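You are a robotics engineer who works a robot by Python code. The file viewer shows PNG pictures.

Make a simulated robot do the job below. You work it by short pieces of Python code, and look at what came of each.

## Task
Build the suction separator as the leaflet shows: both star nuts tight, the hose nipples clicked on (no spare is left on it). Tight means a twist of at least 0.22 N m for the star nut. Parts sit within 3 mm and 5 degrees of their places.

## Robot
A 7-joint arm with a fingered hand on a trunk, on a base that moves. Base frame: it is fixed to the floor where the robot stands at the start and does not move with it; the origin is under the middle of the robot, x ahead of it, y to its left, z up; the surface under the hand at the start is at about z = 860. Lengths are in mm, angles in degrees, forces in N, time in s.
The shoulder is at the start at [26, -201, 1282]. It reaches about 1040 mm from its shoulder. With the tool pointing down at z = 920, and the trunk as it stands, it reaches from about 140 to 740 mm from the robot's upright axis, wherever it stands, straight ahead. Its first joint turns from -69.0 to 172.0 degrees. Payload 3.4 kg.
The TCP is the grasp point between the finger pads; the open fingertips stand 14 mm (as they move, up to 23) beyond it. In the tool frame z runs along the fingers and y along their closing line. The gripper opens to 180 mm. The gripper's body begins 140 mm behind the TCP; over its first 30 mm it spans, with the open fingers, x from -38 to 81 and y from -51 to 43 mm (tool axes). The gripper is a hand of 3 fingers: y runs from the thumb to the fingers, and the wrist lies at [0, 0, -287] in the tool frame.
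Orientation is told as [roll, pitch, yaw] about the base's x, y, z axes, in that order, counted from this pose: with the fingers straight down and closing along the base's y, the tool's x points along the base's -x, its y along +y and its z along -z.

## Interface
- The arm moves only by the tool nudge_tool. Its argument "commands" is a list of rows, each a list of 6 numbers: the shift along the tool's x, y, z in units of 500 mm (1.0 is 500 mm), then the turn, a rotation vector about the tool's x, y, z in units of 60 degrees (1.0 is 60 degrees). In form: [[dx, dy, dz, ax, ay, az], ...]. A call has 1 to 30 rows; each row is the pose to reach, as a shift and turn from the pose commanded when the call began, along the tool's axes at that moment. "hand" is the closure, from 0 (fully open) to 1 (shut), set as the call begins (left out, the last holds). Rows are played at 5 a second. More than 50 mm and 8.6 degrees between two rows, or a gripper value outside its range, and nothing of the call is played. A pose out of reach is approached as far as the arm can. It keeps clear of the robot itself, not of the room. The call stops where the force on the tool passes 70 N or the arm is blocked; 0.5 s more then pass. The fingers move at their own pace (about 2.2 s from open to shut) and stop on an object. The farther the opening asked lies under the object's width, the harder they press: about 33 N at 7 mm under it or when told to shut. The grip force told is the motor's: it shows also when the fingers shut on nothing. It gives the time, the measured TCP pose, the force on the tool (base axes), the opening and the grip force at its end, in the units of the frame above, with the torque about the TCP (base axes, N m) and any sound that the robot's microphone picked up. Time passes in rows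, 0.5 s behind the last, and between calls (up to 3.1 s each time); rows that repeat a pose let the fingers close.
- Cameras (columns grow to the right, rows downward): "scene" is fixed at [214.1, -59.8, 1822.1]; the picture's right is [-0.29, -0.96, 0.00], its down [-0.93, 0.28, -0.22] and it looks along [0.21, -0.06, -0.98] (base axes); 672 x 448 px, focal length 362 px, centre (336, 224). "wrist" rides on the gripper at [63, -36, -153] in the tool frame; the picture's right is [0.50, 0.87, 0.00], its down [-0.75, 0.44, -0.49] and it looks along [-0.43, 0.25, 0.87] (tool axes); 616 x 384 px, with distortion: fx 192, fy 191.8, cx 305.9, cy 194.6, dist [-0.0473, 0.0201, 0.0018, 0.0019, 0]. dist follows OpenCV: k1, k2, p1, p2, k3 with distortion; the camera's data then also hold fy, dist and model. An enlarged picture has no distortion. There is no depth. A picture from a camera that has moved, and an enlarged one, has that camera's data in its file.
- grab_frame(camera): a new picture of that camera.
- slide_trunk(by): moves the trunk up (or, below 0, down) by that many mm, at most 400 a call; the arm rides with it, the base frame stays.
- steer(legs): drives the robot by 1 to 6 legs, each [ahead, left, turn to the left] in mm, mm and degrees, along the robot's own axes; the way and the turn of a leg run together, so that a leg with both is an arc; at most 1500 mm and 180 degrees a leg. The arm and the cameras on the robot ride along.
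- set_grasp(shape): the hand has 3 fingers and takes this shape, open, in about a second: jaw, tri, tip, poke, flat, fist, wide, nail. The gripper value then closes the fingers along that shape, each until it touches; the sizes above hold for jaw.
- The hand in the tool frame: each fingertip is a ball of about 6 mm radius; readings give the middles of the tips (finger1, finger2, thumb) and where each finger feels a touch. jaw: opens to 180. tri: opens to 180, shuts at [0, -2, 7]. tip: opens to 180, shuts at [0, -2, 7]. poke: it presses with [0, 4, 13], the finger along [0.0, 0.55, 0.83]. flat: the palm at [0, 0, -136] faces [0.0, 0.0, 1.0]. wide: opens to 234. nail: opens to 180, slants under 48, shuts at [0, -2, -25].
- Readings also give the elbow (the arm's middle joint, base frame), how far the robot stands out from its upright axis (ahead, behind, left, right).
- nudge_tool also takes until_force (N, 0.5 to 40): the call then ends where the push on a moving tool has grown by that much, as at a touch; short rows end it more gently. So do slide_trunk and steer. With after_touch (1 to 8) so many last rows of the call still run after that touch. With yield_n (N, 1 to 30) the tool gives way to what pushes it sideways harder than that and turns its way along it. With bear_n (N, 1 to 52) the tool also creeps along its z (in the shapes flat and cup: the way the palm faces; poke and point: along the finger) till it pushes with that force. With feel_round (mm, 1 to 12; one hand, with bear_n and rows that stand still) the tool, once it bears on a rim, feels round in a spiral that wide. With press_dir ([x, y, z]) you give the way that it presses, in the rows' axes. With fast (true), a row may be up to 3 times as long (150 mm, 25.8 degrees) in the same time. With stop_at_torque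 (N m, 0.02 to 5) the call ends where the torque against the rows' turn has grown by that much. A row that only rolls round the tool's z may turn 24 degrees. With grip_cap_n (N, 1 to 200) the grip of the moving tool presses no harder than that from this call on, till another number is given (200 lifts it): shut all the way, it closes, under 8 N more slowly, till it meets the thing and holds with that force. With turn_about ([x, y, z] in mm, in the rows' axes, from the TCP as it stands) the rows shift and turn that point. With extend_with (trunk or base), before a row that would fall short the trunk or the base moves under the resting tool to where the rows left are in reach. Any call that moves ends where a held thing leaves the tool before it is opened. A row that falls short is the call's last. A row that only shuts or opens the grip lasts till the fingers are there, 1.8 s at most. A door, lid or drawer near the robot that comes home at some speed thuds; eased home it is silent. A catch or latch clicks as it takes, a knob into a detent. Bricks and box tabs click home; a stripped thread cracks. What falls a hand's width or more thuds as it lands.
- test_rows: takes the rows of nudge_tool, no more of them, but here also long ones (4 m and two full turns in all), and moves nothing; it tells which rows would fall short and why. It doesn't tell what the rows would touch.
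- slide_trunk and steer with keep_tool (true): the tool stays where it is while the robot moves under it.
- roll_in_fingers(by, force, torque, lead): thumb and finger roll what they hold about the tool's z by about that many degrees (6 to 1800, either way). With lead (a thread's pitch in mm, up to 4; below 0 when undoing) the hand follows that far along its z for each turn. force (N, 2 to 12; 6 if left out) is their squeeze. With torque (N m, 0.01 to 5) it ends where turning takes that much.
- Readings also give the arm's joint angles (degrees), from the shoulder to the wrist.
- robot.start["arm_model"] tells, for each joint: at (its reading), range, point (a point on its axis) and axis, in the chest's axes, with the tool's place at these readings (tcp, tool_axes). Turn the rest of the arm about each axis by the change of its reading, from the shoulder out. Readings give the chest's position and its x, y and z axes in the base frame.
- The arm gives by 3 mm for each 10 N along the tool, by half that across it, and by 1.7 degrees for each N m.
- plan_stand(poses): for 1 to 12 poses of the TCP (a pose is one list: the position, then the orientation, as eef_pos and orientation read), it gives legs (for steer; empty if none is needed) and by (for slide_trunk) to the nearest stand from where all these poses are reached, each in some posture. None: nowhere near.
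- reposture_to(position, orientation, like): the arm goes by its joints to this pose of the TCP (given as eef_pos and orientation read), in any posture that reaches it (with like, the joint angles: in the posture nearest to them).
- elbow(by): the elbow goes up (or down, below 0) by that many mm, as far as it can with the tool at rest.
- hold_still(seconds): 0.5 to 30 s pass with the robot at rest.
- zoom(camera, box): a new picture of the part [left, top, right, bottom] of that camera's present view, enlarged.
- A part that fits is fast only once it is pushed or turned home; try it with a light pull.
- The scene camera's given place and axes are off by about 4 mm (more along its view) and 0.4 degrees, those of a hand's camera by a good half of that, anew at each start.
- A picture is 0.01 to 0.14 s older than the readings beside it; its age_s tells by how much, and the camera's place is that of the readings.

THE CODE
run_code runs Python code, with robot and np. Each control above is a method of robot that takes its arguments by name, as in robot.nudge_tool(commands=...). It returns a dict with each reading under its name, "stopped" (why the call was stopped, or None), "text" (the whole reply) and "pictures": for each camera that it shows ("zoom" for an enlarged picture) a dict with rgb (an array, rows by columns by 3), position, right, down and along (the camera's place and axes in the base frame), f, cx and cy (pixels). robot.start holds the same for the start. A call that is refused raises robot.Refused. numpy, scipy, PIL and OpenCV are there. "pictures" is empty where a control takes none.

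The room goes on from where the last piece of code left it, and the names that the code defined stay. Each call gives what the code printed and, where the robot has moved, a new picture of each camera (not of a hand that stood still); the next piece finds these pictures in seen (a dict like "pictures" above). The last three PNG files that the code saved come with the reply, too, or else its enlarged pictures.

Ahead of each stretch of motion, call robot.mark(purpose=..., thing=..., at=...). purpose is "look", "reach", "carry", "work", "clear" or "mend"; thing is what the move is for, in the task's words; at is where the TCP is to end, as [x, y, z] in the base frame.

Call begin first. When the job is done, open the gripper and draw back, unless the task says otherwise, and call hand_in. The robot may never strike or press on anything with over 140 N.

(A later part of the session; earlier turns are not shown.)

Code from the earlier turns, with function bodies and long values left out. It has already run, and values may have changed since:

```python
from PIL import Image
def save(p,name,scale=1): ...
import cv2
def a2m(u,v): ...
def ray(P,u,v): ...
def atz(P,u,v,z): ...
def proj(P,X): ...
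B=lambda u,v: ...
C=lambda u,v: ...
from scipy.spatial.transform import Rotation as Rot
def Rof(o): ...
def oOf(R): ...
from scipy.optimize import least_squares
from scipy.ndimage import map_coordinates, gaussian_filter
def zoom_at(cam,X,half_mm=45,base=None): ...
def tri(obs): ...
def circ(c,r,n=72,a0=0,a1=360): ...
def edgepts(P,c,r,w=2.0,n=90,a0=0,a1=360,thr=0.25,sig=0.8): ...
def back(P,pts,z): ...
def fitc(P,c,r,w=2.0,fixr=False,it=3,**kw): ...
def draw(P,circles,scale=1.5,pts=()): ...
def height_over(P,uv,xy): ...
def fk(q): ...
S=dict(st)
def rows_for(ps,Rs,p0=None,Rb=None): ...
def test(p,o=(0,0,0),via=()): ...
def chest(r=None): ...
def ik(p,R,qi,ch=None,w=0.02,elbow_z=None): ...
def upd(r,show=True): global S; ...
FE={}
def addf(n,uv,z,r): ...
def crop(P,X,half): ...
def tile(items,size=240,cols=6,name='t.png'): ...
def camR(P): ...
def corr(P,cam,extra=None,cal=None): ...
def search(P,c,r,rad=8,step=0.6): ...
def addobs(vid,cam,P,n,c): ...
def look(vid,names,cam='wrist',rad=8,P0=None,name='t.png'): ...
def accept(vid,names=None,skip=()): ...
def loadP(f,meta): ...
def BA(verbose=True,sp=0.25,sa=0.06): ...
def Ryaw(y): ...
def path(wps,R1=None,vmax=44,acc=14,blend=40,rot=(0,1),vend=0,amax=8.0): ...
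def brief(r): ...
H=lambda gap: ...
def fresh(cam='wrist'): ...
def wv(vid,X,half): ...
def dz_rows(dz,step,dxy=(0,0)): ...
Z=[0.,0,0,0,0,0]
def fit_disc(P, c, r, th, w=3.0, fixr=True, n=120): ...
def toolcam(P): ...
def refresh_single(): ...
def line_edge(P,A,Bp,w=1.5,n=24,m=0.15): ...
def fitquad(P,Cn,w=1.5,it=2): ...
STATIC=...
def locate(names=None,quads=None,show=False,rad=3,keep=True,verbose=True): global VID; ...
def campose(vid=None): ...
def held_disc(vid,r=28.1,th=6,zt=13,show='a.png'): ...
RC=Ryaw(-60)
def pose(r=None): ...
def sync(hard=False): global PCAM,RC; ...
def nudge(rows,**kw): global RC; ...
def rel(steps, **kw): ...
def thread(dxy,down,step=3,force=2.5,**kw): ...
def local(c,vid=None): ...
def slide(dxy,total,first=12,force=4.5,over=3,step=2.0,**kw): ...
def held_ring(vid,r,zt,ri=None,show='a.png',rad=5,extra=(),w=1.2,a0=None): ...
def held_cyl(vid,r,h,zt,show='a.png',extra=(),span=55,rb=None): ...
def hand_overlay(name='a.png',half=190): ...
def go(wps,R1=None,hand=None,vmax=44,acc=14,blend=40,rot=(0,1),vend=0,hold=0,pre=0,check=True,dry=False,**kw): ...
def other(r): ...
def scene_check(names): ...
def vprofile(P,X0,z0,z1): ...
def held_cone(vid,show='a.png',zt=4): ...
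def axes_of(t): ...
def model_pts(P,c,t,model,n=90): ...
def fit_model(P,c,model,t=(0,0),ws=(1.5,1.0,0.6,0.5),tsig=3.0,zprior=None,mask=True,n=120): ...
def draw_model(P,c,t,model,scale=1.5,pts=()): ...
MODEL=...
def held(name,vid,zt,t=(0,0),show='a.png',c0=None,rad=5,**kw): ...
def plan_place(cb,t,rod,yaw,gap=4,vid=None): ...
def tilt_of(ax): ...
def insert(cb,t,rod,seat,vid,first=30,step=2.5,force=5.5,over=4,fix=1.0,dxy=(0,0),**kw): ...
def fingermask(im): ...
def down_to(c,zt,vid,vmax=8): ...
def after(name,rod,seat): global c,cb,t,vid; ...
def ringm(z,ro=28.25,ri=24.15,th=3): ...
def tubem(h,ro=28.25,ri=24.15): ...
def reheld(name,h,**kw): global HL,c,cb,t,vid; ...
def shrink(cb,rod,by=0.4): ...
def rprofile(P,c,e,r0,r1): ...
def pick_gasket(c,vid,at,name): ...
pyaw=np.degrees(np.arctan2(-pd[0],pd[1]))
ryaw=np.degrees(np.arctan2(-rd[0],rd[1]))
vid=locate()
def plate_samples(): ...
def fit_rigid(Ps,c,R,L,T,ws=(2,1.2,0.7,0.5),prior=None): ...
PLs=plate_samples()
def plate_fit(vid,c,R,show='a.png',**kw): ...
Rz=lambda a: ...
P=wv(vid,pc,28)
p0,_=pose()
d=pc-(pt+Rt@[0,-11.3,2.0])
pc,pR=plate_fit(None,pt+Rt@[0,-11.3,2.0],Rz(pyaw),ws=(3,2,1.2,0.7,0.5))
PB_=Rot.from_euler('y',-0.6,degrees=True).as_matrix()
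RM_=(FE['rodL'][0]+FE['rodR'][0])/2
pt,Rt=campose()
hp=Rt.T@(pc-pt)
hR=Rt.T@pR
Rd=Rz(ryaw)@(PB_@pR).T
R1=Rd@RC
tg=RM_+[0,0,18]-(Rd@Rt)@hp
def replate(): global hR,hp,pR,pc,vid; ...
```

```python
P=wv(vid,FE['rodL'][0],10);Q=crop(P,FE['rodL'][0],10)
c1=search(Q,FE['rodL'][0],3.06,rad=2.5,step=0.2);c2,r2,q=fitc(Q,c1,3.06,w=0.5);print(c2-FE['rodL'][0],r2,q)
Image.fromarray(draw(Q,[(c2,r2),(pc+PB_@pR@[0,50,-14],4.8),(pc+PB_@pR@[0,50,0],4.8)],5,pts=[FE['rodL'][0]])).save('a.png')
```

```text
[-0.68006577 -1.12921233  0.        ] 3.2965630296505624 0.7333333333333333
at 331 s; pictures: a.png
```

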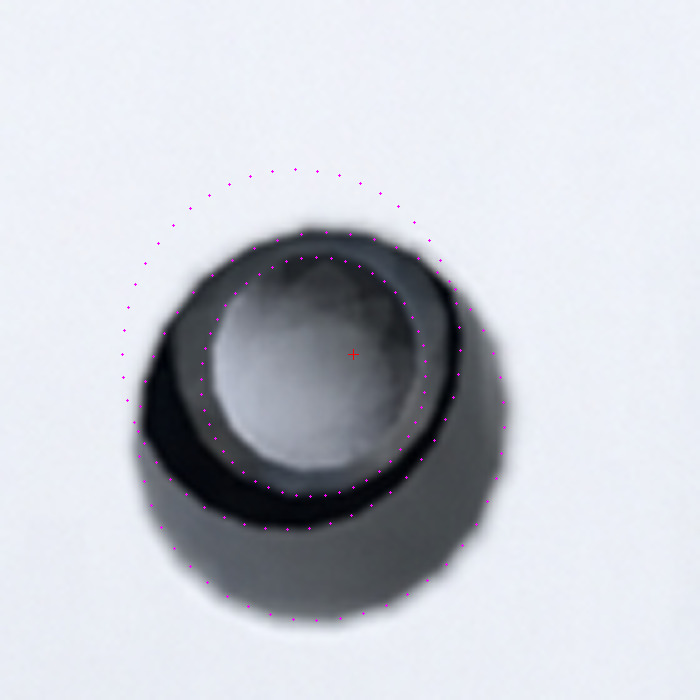

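```python
p0,Rb=pose();R1=Rz(0.1)@Rb;zs=[0,0.5]+list(np.arange(2.5,44,2.2))
r=nudge(rows_for([p0+[1.2,-0.4,-z] for z in zs],[R1]*len(zs)),until_force=6)
replate()
```

```text
335.4 | [405.6, -9.2, 1019.5] | [-0.3, 0.1, -90.9] | [-0.6, 0.3, 2.4] | [-0.05, -0.03, -0.05] | 64.0 | 19.1 | [[22.4, 15.9, 5.0], [-21.6, 16.2, 5.4], [0.4, -45.5, 7.0]] | [79.8, 61.1, -76.7, 133.3, 88.9, -96.6, 72.3] | [198.7, -305.8, 1270.3]
   > touch: [[22.2, 11.9, 5.9], [-21.4, 12.8, 5.5], [-0.9, -44.5, 7.2]]
   > joints allow a turn about the tool's z of: [100.0, -240.0]
w54 [-0.26 -0.01  0.39  0.    0.03  0.04] {'rodL': 0.3, 'rodR': 0.6, 'lab0': 2.1, 'lab1': 0.9, 'lab2': 0.2, 'lab3': 0.5}
plate [ 391.04   -9.61 1016.81] [-0.4   0.15 -0.68] (308, 264) [0.02 0.04 0.08 0.07 0.21 0.02] in tool [ -0.24 -15.01   2.15] tool [ 406.07   -9.59 1018.86] [-4.000e-01  4.000e-02 -9.084e+01]
rodL [-0.7  -0.22 35.76]
rodR [-0.32 -0.21 35.05]
at 335 s; pictures: scene, wrist, a.png
```

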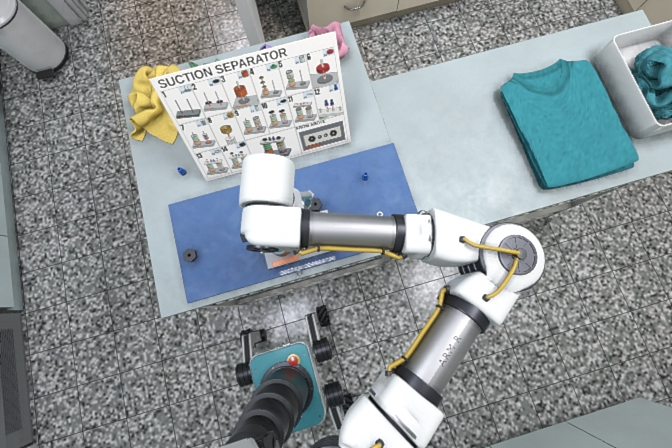

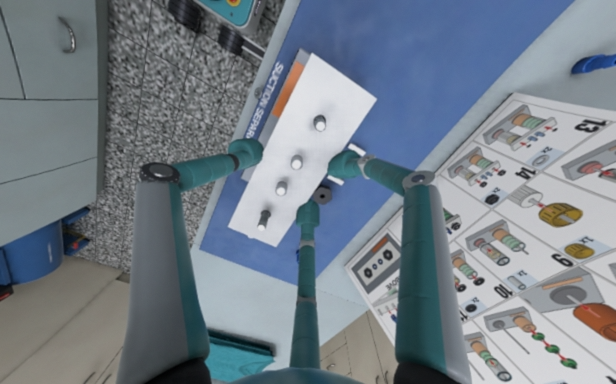

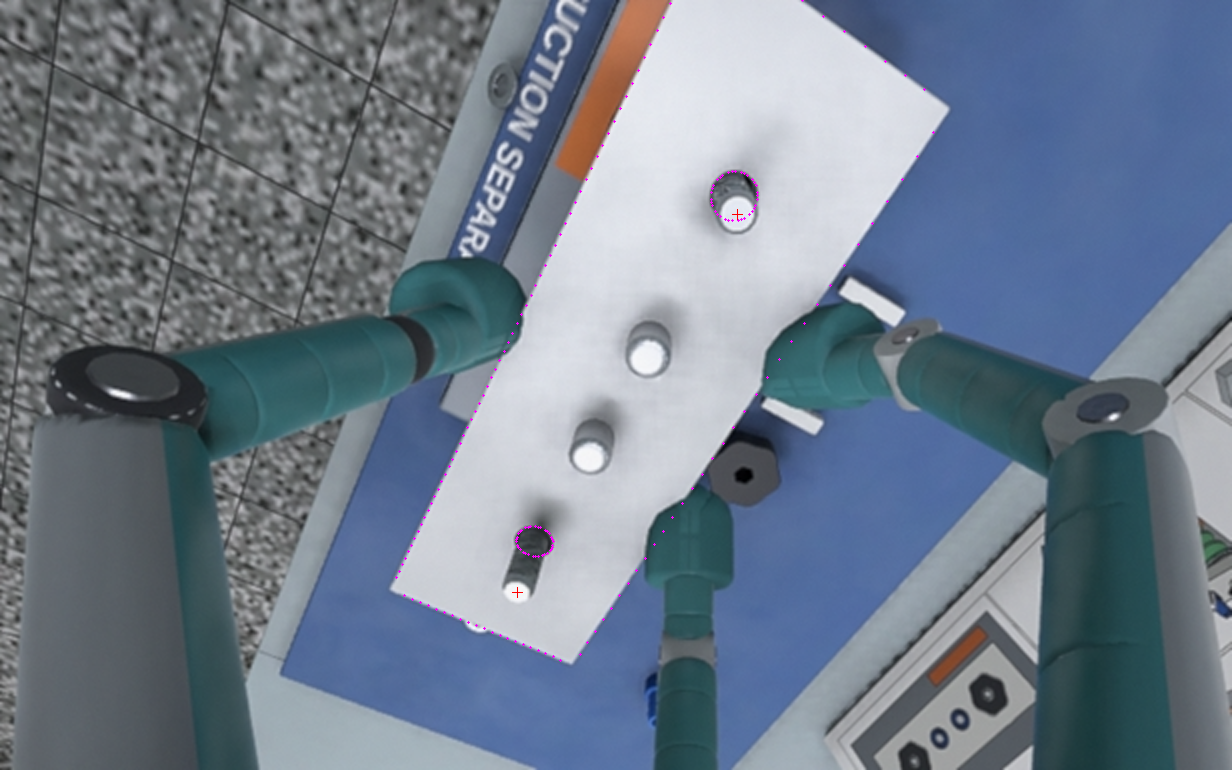

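```python
p0,_=pose();g=FE['nipR'][0]
robot.mark(purpose='clear',thing='top plate',at=[406,-10,1075])
r=go([[p0[0],p0[1],1078]],None,hand=H(98),vmax=30,acc=12,pre=1)
vid=locate();pc,pR=plate_fit(vid,pc+[0,0,0.7],Rz(ryaw),show='b.png')
robot.mark(purpose='reach',thing='hose nipple',at=[float(g[0]),float(g[1]),899])
r=go([[g[0]-12,g[1]+20,1062],[g[0],g[1],925]],Ryaw(-60),hand=H(32),vmax=40,acc=12,blend=[70],rot=(0.05,0.8))
vid=locate();P=wv(vid,g-[0,0,12],20);save(P,'a.png',2)
```

```text
338.7 | [406.3, -10.3, 1075.9] | [-0.1, 0.1, -90.8] | [0.0, -0.3, 0.6] | [0.0, -0.04, -0.01] | 97.9 | 0.1 | [[47.8, 27.7, 7.1], [-47.1, 27.9, 7.8], [-0.1, -57.1, 6.9]] | [84.9, 60.7, -72.2, 132.6, 96.7, -101.5, 72.8] | [201.4, -303.5, 1290.4]
   > joints allow a turn about the tool's z of: [100.0, -240.0]
w55 [-0.23  0.57  0.85  0.01 -0.   -0.02] {'rodL': 0.5, 'rodR': 0.3, 'washR': 0.3, 'nipL': 0.1}
plate [ 390.52   -9.26 1016.88] [-0.4   0.29 -0.83] (349, 318) [0.02 0.04 0.1  0.09 0.26 0.02] in tool [  1.42 -15.2   58.06] tool [ 405.97  -11.09 1074.86] [ -0.26   0.19 -90.79]
341.4 | [513.6, -227.5, 925.2] | [0.0, 0.1, -60.1] | [-0.7, 0.4, -0.2] | [0.01, -0.03, 0.01] | 32.2 | 0.0 | [[19.3, 10.7, 6.9], [-19.2, 11.0, 7.4], [-0.3, -21.7, 6.9]] | [71.7, 66.9, -78.7, 99.6, 81.4, -85.2, 2.5] | [162.5, -328.8, 1251.3]
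   > joints allow a turn about the tool's z of: [170.0, -170.0]
w56 [-0.29 -0.52 -0.5   0.05 -0.03 -0.02] {'washR': 0.2, 'nipR': 0.1}
at 341 s; pictures: scene, wrist, b.png, a.png
```

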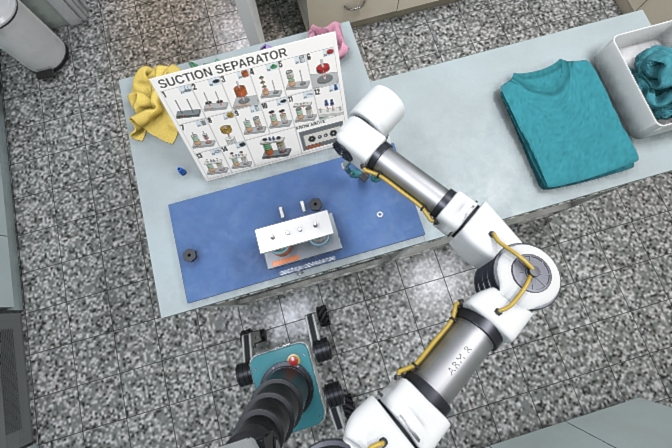

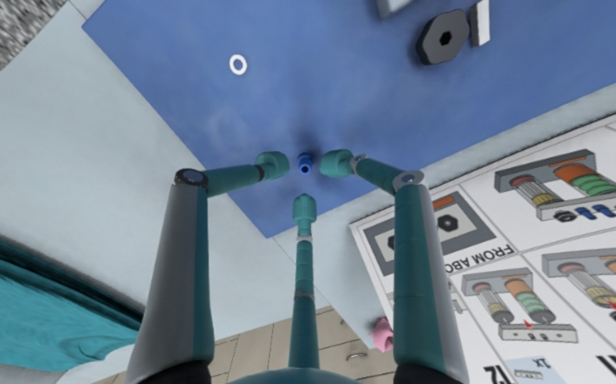

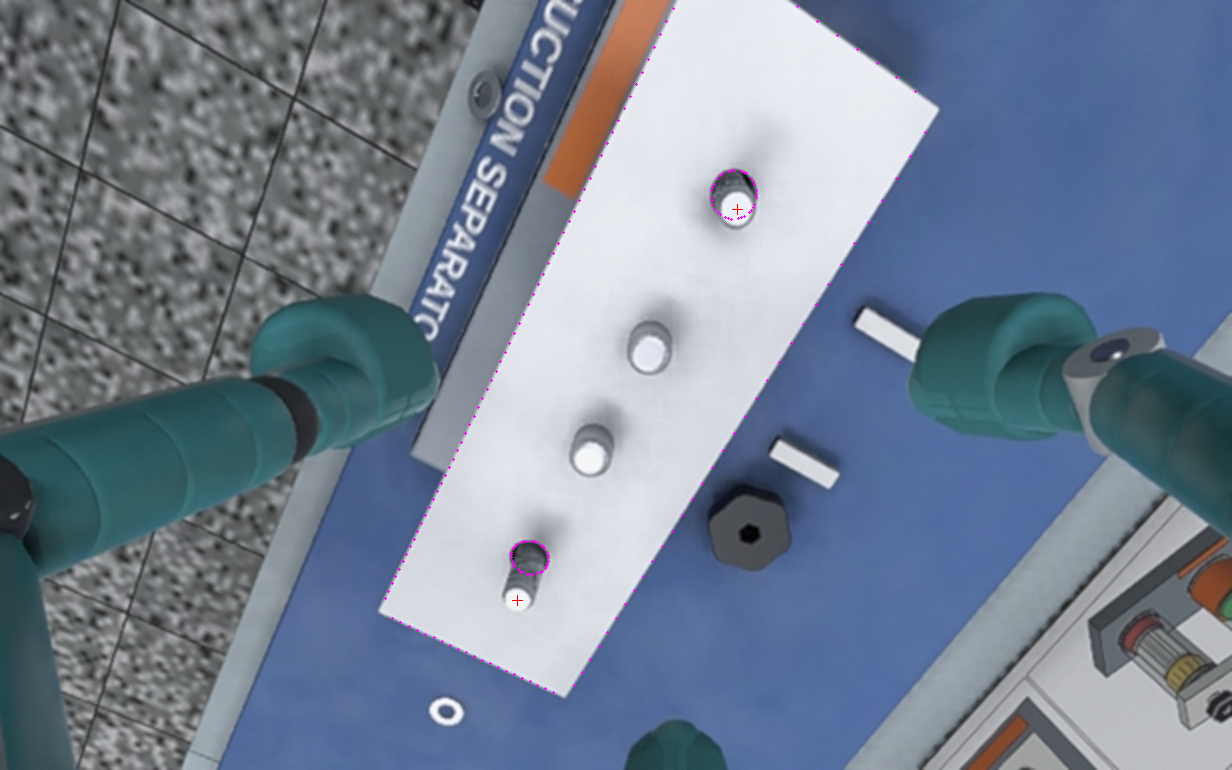

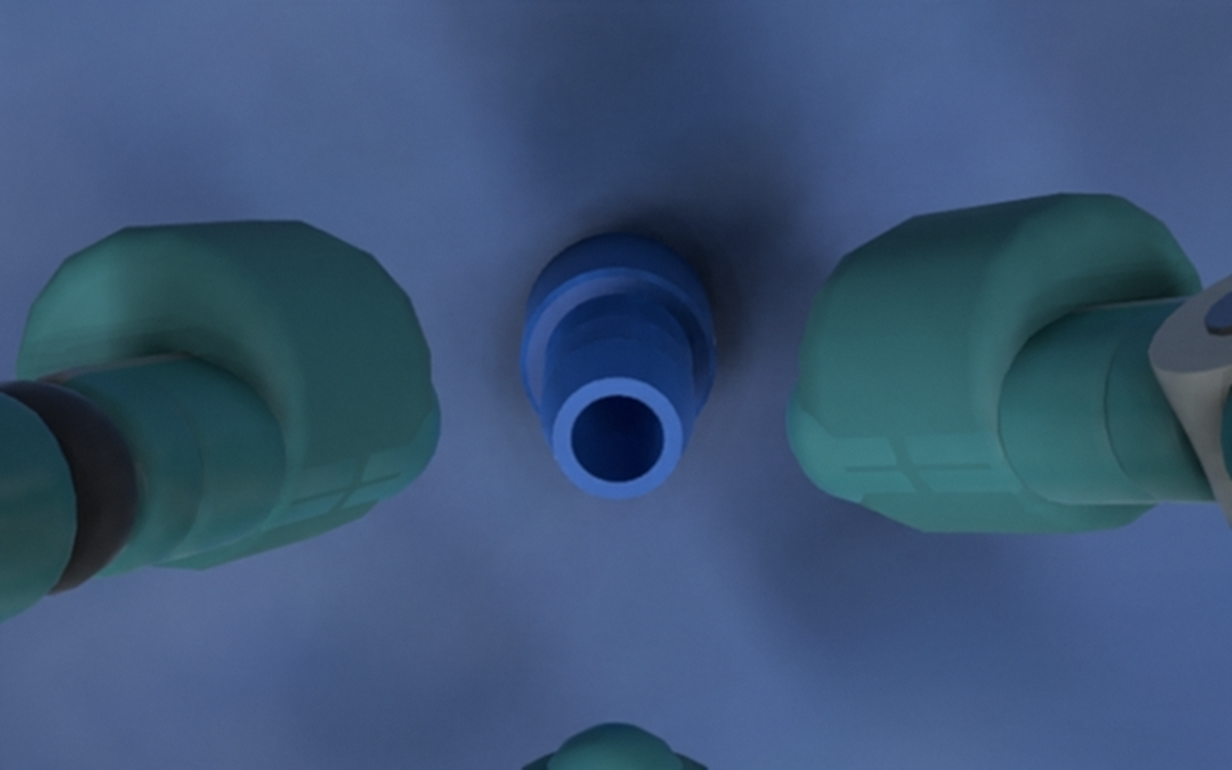

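```python
import inspect
print(S['text'])
print(STATIC, FE.keys())
print(MODEL)
save(P,'nip.png',1)
w=fresh('wrist'); save(w,'w.png',2)
s=fresh('scene'); save(s,'s.png',2)
```

```text
t: 341.4
eef_pos: [513.6, -227.5, 925.2]
orientation: [0.0, 0.1, -60.1]
contact_force: [-0.7, 0.4, -0.2]
torque: [0.01, -0.03, 0.01]
finger_gap: 32.2
grip_force: 0.0
shape: jaw
fingertips: [[19.3, 10.7, 6.9], [-19.2, 11.0, 7.4], [-0.3, -21.7, 6.9]]
joint angles: [71.7, 66.9, -78.7, 99.6, 81.4, -85.2, 2.5]
elbow: [162.5, -328.8, 1251.3]
joints allow a turn about the tool's z of: [170.0, -170.0]
trunk travel left (down, up): [-410.0, 133.0]
robot x, y, heading: [-36.7, 214.4, -0.3]
stands out: [615.0, 279.0, 268.0, 624.0]
chest position: [-28.0, 208.8, 1303.5]
chest axes: [[0.9999, -0.0013, -0.0146], [0.0014, 1.0, 0.0057], [0.0146, -0.0058, 0.9999]]
['rodL', 'rodR', 'washR', 'nipR', 'nipL'] dict_keys(['red', 'orange', 'greenR', 'greenM', 'greenL', 'nipR', 'nipL', 'washR', 'plateHR', 'plateHL', 'filter', 'yellow', 'nutR', 'nutL', 'rodL', 'rodR', 'tubeS', 'tubeL', 'gaskRR', 'gaskB', 'gaskF', 'gaskL', 'washF', 'lab0', 'lab1', 'lab2', 'lab3', 'barL0', 'barL1', 'barL2', 'barL3'])
{'cone': {'h': 18, 'sr': 4.6, 'half': 30, 'm': [(0, 4.6, 'all'), (0, 7.95, 'all'), (-8.8, 7.95, 'near'), (-14, 22.9, 'all'), (-18, 22.9, 'near')]}, 'tubeS': {'h': 58.3, 'sr': 28.25, 'half': 52, 'm': [(0, 28.25, 'all'), (0, 24.15, 'near'), (-3, 24.15, 'far'), (-55.3, 24.15, 'near'), (-58.3, 24.15, 'far'), (-55.3, 28.25, 'far')]}, 'red': {'h': 14, 'sr': 23.0, 'half': 38, 'm': [(-0.6, 23.1, 'far'), (0, 22.5, 'near'), (-13.4, 23.1, 'near'), (-0.6, 4.6, 'far'), (0, 5.2, 'near')]}, 'filter': {'h': 54, 'sr': 20.2, 'half': 44, 'm': [(-0.5, 20.28, 'far'), (0, 19.78, 'near'), (-0.5, 4.57, 'far'), (-0.2, 4.85, 'near'), (-53.5, 20.28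, 'near'), (-50.2, 19.78, 'near')]}, 'yellow': {'h': 26, 'sr': 23.1, 'half': 40, 'm': [(0, 23.1, 'all'), (0, 20.37, 'all'), (-6, 4.62, 'all'), (-6, 8.0, 'all'), (-20.5, 23.1, 'near')]}, 'tubeL': {'h': 98.3, 'sr': 28.25, 'half': 60, 'm': [(0, 28.25, 'all'), (0, 24.15, 'near'), (-3, 24.15, 'far'), (-95.3, 24.15, 'near'), (-98.3, 24.15, 'far'), (-95.3, 28.25, 'far')]}, 'gask': {'h': 6, 'sr': 28.3, 'half': 42, 'm': [(-0.5, 28.3, 'far'), (-5.5, 28.3, 'near'), (-0.2, 4.85, 'near'), (-5.5, 4.6, 'far')]}}
at 341 s; pictures: nip.png, w.png, s.png
```

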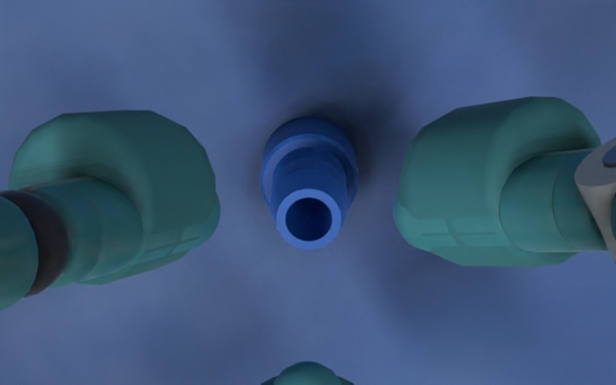

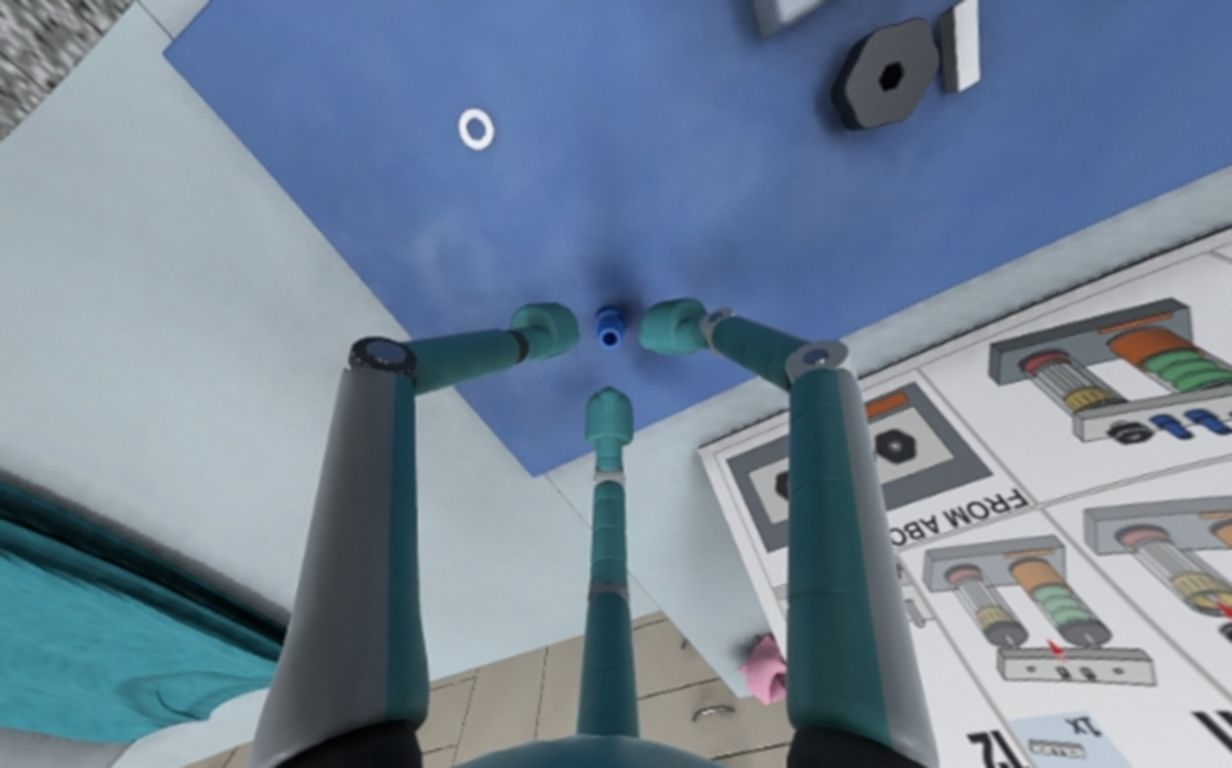

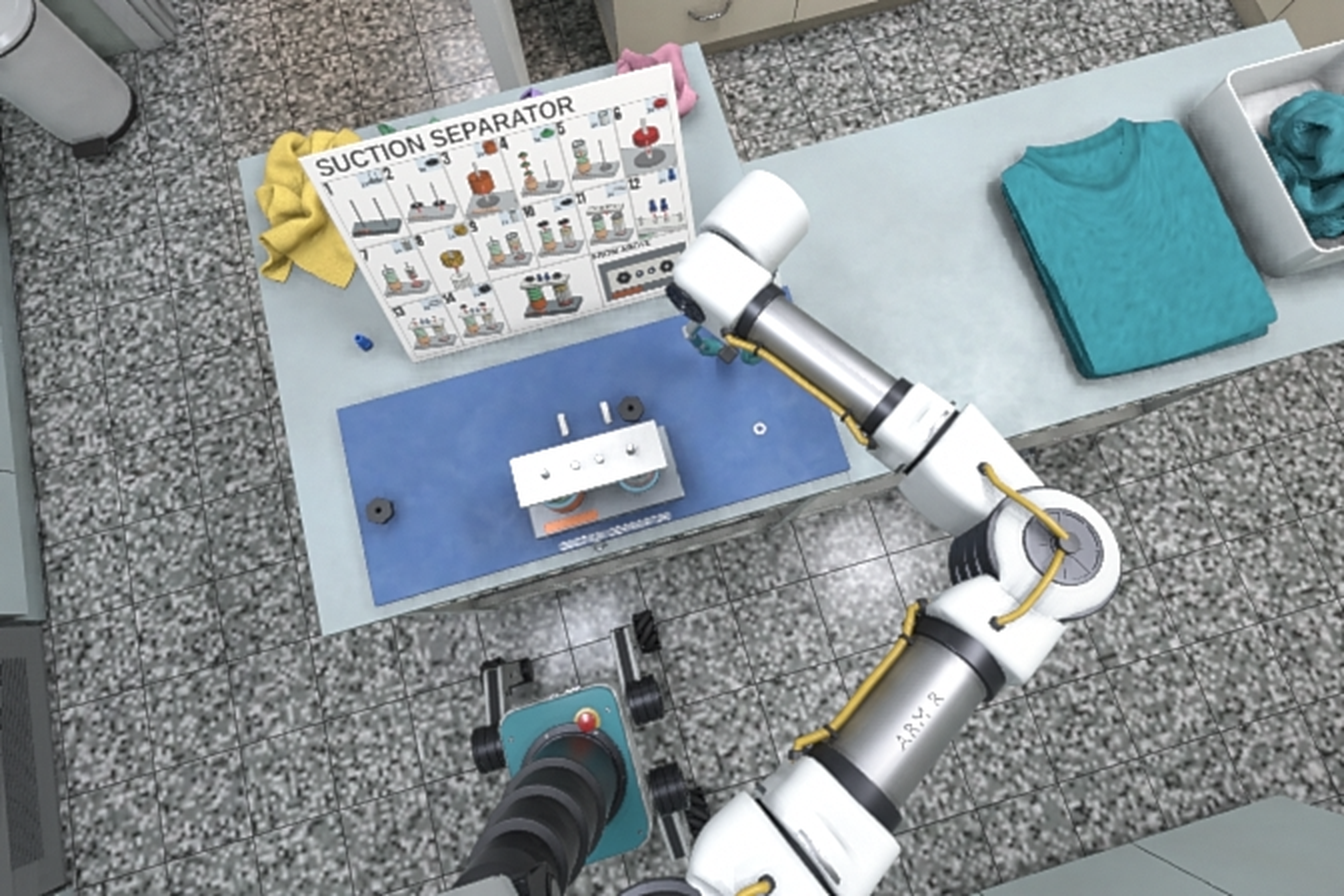

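```python
z=robot.zoom(camera='scene',box=[305,80,355,114]); save(z['pictures']['zoom'],'a.png',1)
z=robot.zoom(camera='scene',box=[195,135,265,182]); save(z['pictures']['zoom'],'b.png',1)
z=robot.zoom(camera='scene',box=[255,115,345,170]); save(z['pictures']['zoom'],'c.png',1)
```

```text
at 341 s; pictures: a.png, b.png, c.png
```

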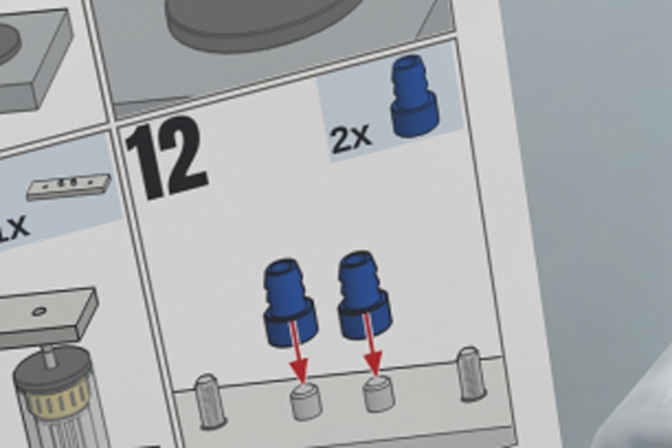

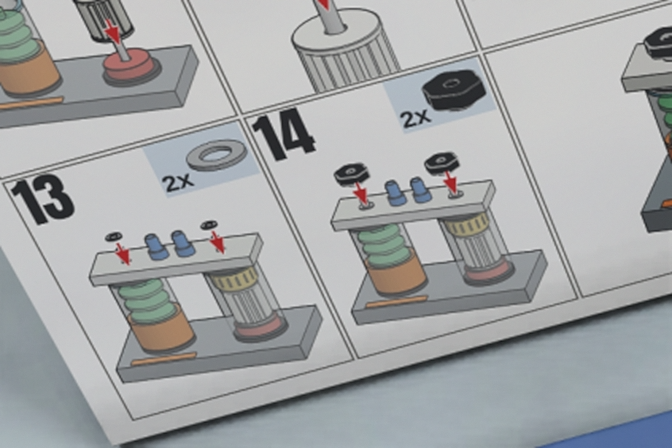

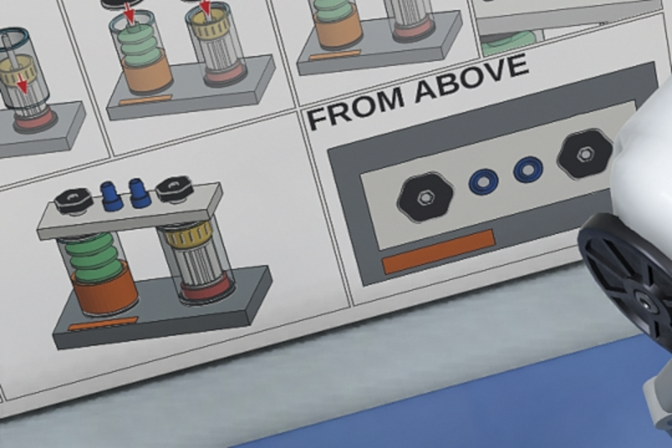

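```python
P=wv(vid,g-[0,0,12],16)
MODEL['nip']=dict(h=30,sr=5.4,half=18,m=[(0,3.8,'all'),(0,5.4,'all'),(-18,8.5,'near'),(-30,8.5,'near')])
Image.fromarray(draw_model(P,g,np.zeros(2),MODEL['nip']['m'],scale=2)).save('a.png')
save(P,'b.png',2)
```

```text
at 341 s; pictures: a.png, b.png
```

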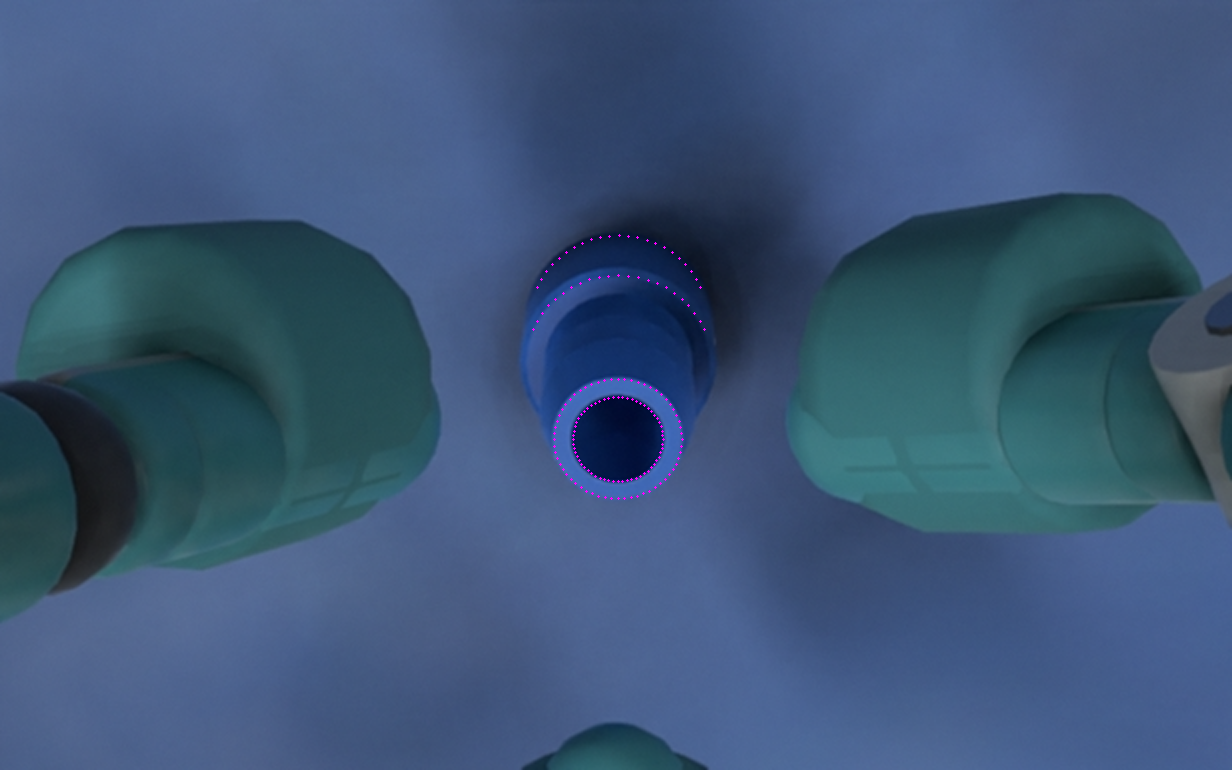

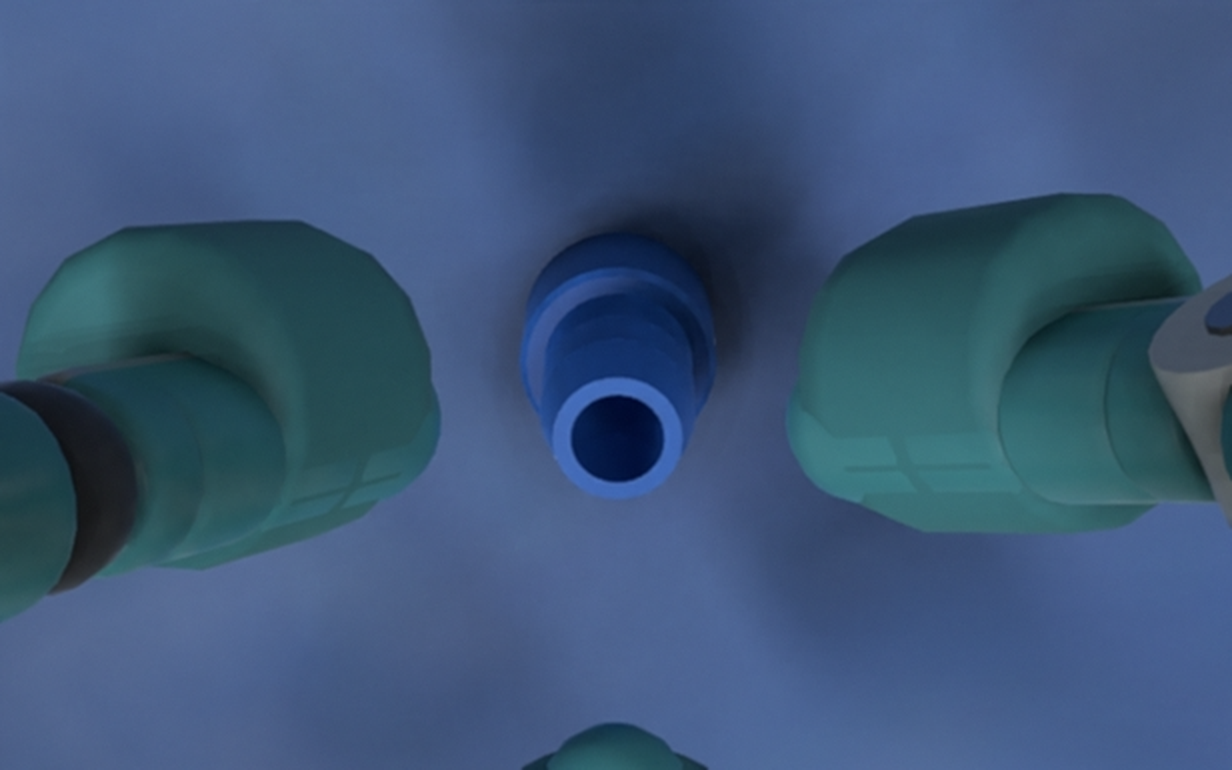

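```python
c1,r1,q=fitc(P,g,3.85,w=0.6);print(c1,r1,q)
c2,r2,q=fitc(P,g,5.4,w=0.5);print(c2,r2,q)
# grid over (z,r) for ring strength on the camera side
im=P['rgb'].astype(np.float32);ims=[gaussian_filter(im[...,k],0.8) for k in range(3)]
def ring(z,r,c,lo=-0.1):
    a=np.radians(np.linspace(0,360,120,endpoint=False));e=np.stack([np.cos(a),np.sin(a),0*a],1)
    v=P['position']-c;v[2]=0;v/=np.linalg.norm(v);m=e@v>lo
    A=proj(P,c+[0,0,z]+e[m]*(r-0.15));B=proj(P,c+[0,0,z]+e[m]*(r+0.15))
    d=np.stack([map_coordinates(i,[A[:,1],A[:,0]],order=1)-map_coordinates(i,[B[:,1],B[:,0]],order=1) for i in ims],-1)
    return np.sqrt(np.linalg.norm(d,axis=1)).mean()
zs=np.arange(-33,0,0.25);rs=np.arange(5,10,0.1)
G=np.array([[ring(z,r,c1) for r in rs] for z in zs])
from scipy.ndimage import maximum_filter
mx=(G==maximum_filter(G,size=(9,7)))
for i,j in sorted(zip(*np.nonzero(mx)),key=lambda ij:-G[ij])[:10]:print(zs[i],round(rs[j],2),round(G[i,j],2))
pt,Rt=campose(vid);print(pt,oOf(Rt))
```

```text
[ 513.8251476  -226.8499092   897.91579163] 3.920408222137558 1.0
[ 513.80989429 -226.85190534  897.91579163] 5.477066871262641 1.0
-0.25 5.4 7.09
-18.25 6.7 4.44
-18.25 9.1 4.13
-21.25 8.2 3.81
-29.25 9.0 3.74
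-18.25 8.3 3.55
-26.0 6.8 3.38
-27.5 6.3 3.37
-12.5 8.4 2.98
-12.0 6.8 2.84
[ 514.63784757 -227.67073067  924.58155997] [ -0.11971814   0.20557445 -60.13651223]
at 341 s; pictures: none, as the robot has not moved
```

```python
MODEL['nip']=dict(h=30,sr=5.47,half=18,m=[(0,3.92,'all'),(0,5.47,'all'),(-18.25,9.1,'near'),(-29.5,9.08,'near')])
c,t,info,sd=fit_model(P,c1,MODEL['nip']['m'],ws=(0.8,0.5,0.4));print(c,t,info,sd)
g=c1.copy()
robot.mark(purpose='reach',thing='hose nipple',at=[float(g[0]),float(g[1]),float(g[2])])
down_to(g,0.0,vid)
STATIC.remove('nipR')
nudge([Z,Z,Z],hand=1.0,grip_cap_n=20)
vid=locate()
c,cb,t=held('nip',vid,0,rad=3,ws=(1.0,0.6,0.4))
```

```text
[ 513.81683942 -226.84477648  897.90794542] [-0.32688891 -0.27566548] {'0/3.92': (120, -0.0), '0/5.47': (120, -0.0), '-18.25/9.1': (40, 0.06), '-29.5/9.08': (33, -0.07)} [0.15397995 0.09206673 0.44937536 0.17171416 0.13705152]
343.1 | [513.6, -226.2, 897.9] | [0.0, 0.1, -60.1] | [0.6, 0.3, 0.4] | [-0.02, 0.04, -0.05] | 32.2 | 0.0 | [[19.3, 10.7, 6.9], [-19.2, 11.0, 7.4], [-0.3, -21.7, 6.9]] | [69.2, 66.3, -79.4, 98.9, 79.8, -82.3, 2.6] | [160.8, -325.2, 1241.9]
   > joints allow a turn about the tool's z of: [170.0, -170.0]
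344.8 | [513.4, -226.2, 897.8] | [0.0, 0.1, -60.2] | [-0.6, -0.1, -0.5] | [0.0, -0.02, -0.03] | 9.5 | 13.7 | [[8.8, 6.0, 5.8], [-6.0, 4.8, 6.8], [0.7, -9.9, 7.9]] | [69.2, 66.3, -79.4, 98.9, 79.8, -82.3, 2.6] | [160.8, -325.2, 1241.9]
   > mean force: [0.16, 0.18, -0.07]
   > touch: [[5.8, 2.5, 6.0], [-4.3, 1.6, 6.3], [0.5, -7.0, 7.5]]
   > joints allow a turn about the tool's z of: [170.0, -170.0]
w57 [ 0.24 -0.73 -0.41  0.05  0.    0.03] {'washR': 0.2}
nip top [ 1.68 -0.57 -2.07] [ 512.17 -224.81  900.71] bot [ 512.44 -225.71  870.72] tilt [-1.73 -0.53] sd [0.16 0.1  0.41 0.2  0.18] {'0/3.92': (120, -0.01), '0/5.47': (101, 0.0), '-18.25/9.1': (19, 0.07), '-29.5/9.08': (30, -0.03)} tool [ 513.5  -225.98  898.63] [-2.000e-02  1.400e-01 -6.015e+01]
at 345 s; pictures: scene, wrist, a.png
```

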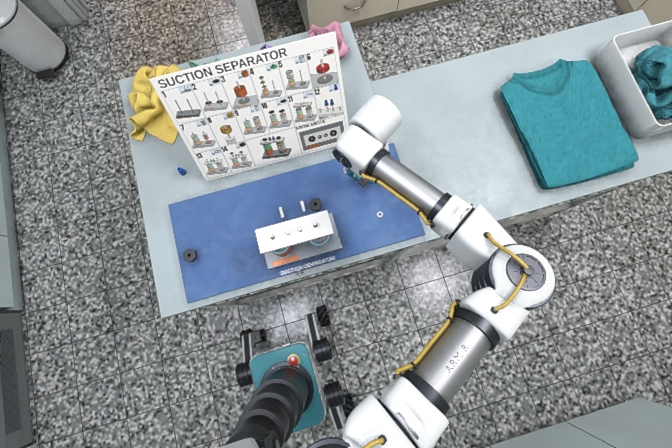

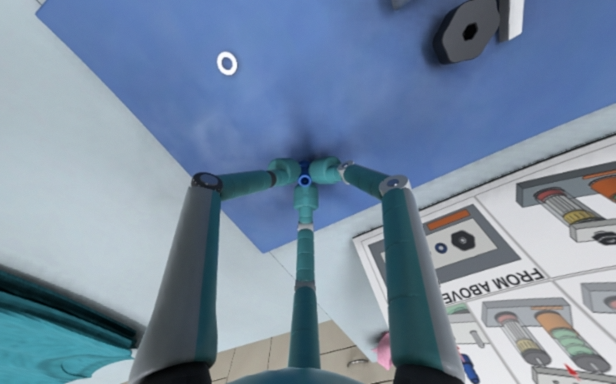

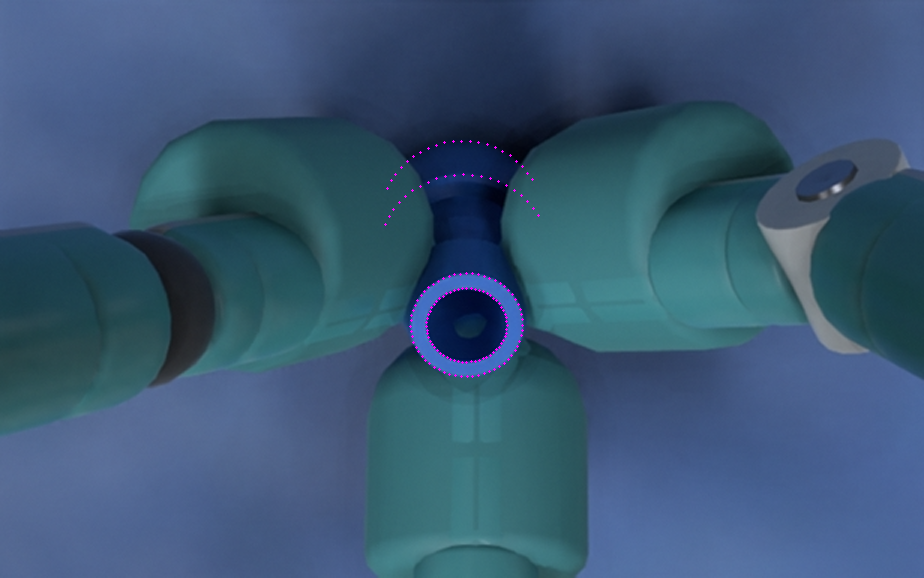

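```python
pegR=pc+pR@[0,-14,0];pegL=pc+pR@[0,14,0];pegR[2]=pegL[2]=1028.5;print(pegR,pegL)
tg,R1,(hb,ax)=plan_place(cb,t,pegR,-60,gap=18,vid=vid);print(tg,oOf(R1))
robot.mark(purpose='carry',thing='hose nipple',at=[float(tg[0]),float(tg[1]),float(tg[2]-29)])
p0,_=pose()
go([p0+[0,0,60],[480,-170,1085],[tg[0]+20,tg[1]-25,1092],tg],R1,blend=[40,60,20])
reheld('nip',30,rad=2,ws=(1.0,0.6,0.4))
P=wv(vid,(pegR+pegL)/2+[0,0,0],36);Image.fromarray(draw(P,[(pegR,3.3),(pegL,3.3),(pegR-[0,0,11],4.5),(pegL-[0,0,11],4.5)],2,pts=[FE['rodL'][0],FE['rodR'][0]])).save('b.png')
```

```text
[ 390.32294183  -23.25880069 1028.5       ] [ 390.72598997    4.73760018 1028.5       ]
[ 391.60771558  -24.33604648 1074.38342651] [  0.40045183   1.81841033 -60.        ]
347.7 | [390.0, -23.9, 1073.2] | [0.2, 1.8, -59.7] | [0.9, 0.6, 0.6] | [-0.01, 0.01, -0.03] | 10.8 | 13.5 | [[8.6, 5.3, 5.8], [-6.6, 2.9, 7.4], [-0.2, -10.9, 6.0]] | [83.6, 64.7, -70.8, 135.0, 98.0, -100.1, 40.3] | [178.9, -320.2, 1292.9]
   > touch: [[6.4, 2.1, 5.6], [-3.6, 1.2, 6.5], [-0.5, -7.4, 6.1]]
   > joints allow a turn about the tool's z of: [130.0, -210.0]
w58 [ 0.28  1.02 -0.47 -0.04  0.03 -0.09] {'rodL': 0.7, 'nipL': 0.2, 'lab0': 0.9, 'lab1': 0.2, 'lab2': 0.2, 'lab3': 0.4}
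nip top [ 1.38 -1.26 -2.55] [ 386.65  -23.35 1076.32] bot [ 386.18  -22.91 1046.32] tilt [0.83 0.91] sd [0.17 0.09 0.43 0.22 0.18] {'0/3.92': (120, -0.0), '0/5.47': (89, 0.0), '-18.25/9.1': (17, 0.05), '-29.5/9.08': (27, -0.03)} tool [ 388.41  -23.83 1073.73] [  0.21   1.8  -59.67]
at 348 s; pictures: scene, wrist, a.png, b.png
```

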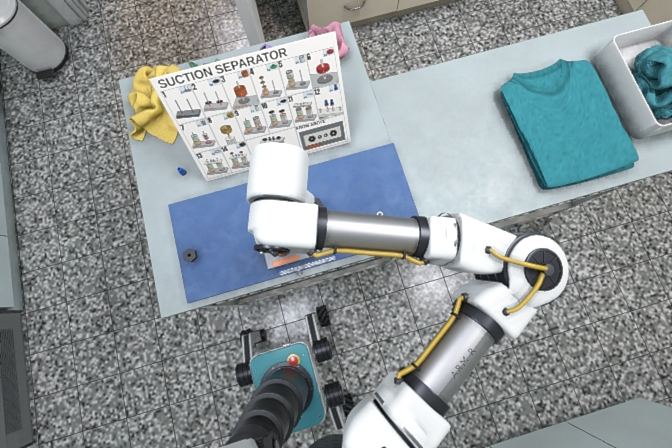

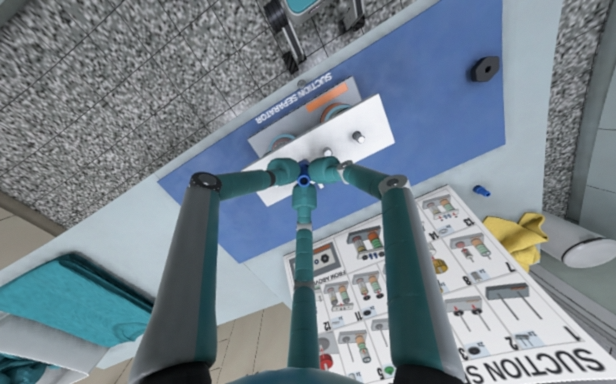

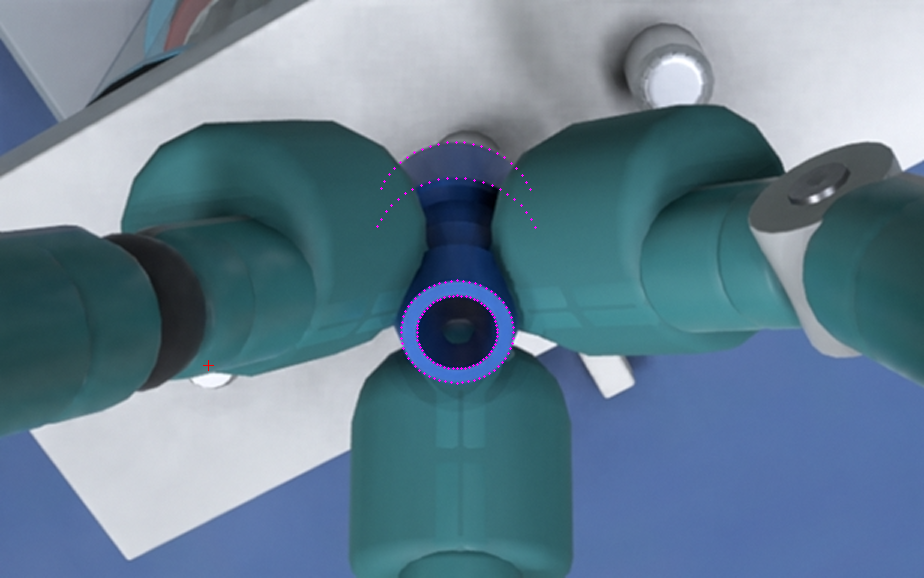

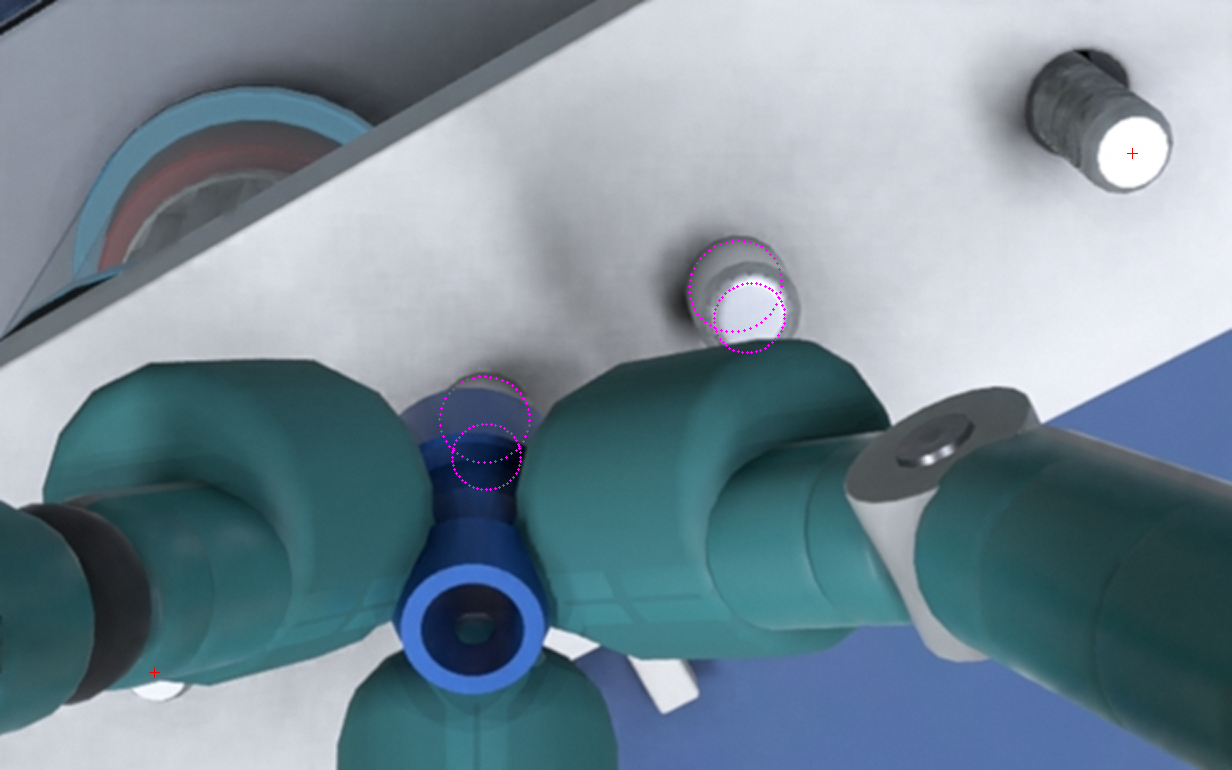

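```python
P=wv(vid,pegL-[0,0,4],12)
for rr in (4.5,4.7,4.9):
    m=[(0,rr-1.2,'all'),(-1.2,rr,'all'),(-10,rr,'near')]
    cL,tt,info,sd=fit_model(P,pegL-[0,0,1],m,ws=(0.8,0.5,0.4),tsig=0.1,zprior=(1027.6,0.3));print(rr,cL.round(2),info)
m=[(0,3.5,'all'),(-1.2,4.7,'all'),(-10,4.7,'near')]
cL,tt,info,sd=fit_model(P,pegL-[0,0,1],m,ws=(0.8,0.5,0.4),tsig=0.1,zprior=(1027.6,0.3))
Q=crop(P,cL-[0,0,4],12)
Image.fromarray(draw_model(Q,cL,tt,m,scale=4)).save('a.png')
pc2,pR2=plate_fit(vid,pc,pR,show='b.png')
print(pc2+pR2@[0,14,0],pc2+pR2@[0,-14,0])
```

```text
4.5 [ 390.42    5.16 1027.67] {'0/3.3': (66, 0.01), '-1.2/4.5': (53, -0.03), '-10/4.5': (34, 0.06)}
4.7 [ 390.59    4.98 1027.61] {'0/3.5': (66, -0.05), '-1.2/4.7': (54, -0.05), '-10/4.7': (36, 0.08)}
4.9 [ 390.85    4.92 1027.52] {'0/3.7': (45, -0.11), '-1.2/4.9': (62, -0.06), '-10/4.9': (29, 0.06)}
plate [ 390.5    -9.54 1017.2 ] [ 0.05  0.58 -0.69] (250, 220) [0.04 0.06 0.13 0.11 0.18 0.04] in tool [ 9.49  8.81 56.89] tool [ 388.41  -23.83 1073.73] [  0.21   1.8  -59.67]
[ 390.67131974    4.45524474 1017.20984033] [ 390.3335193   -23.54270784 1017.18655807]
at 348 s; pictures: a.png, b.png
```

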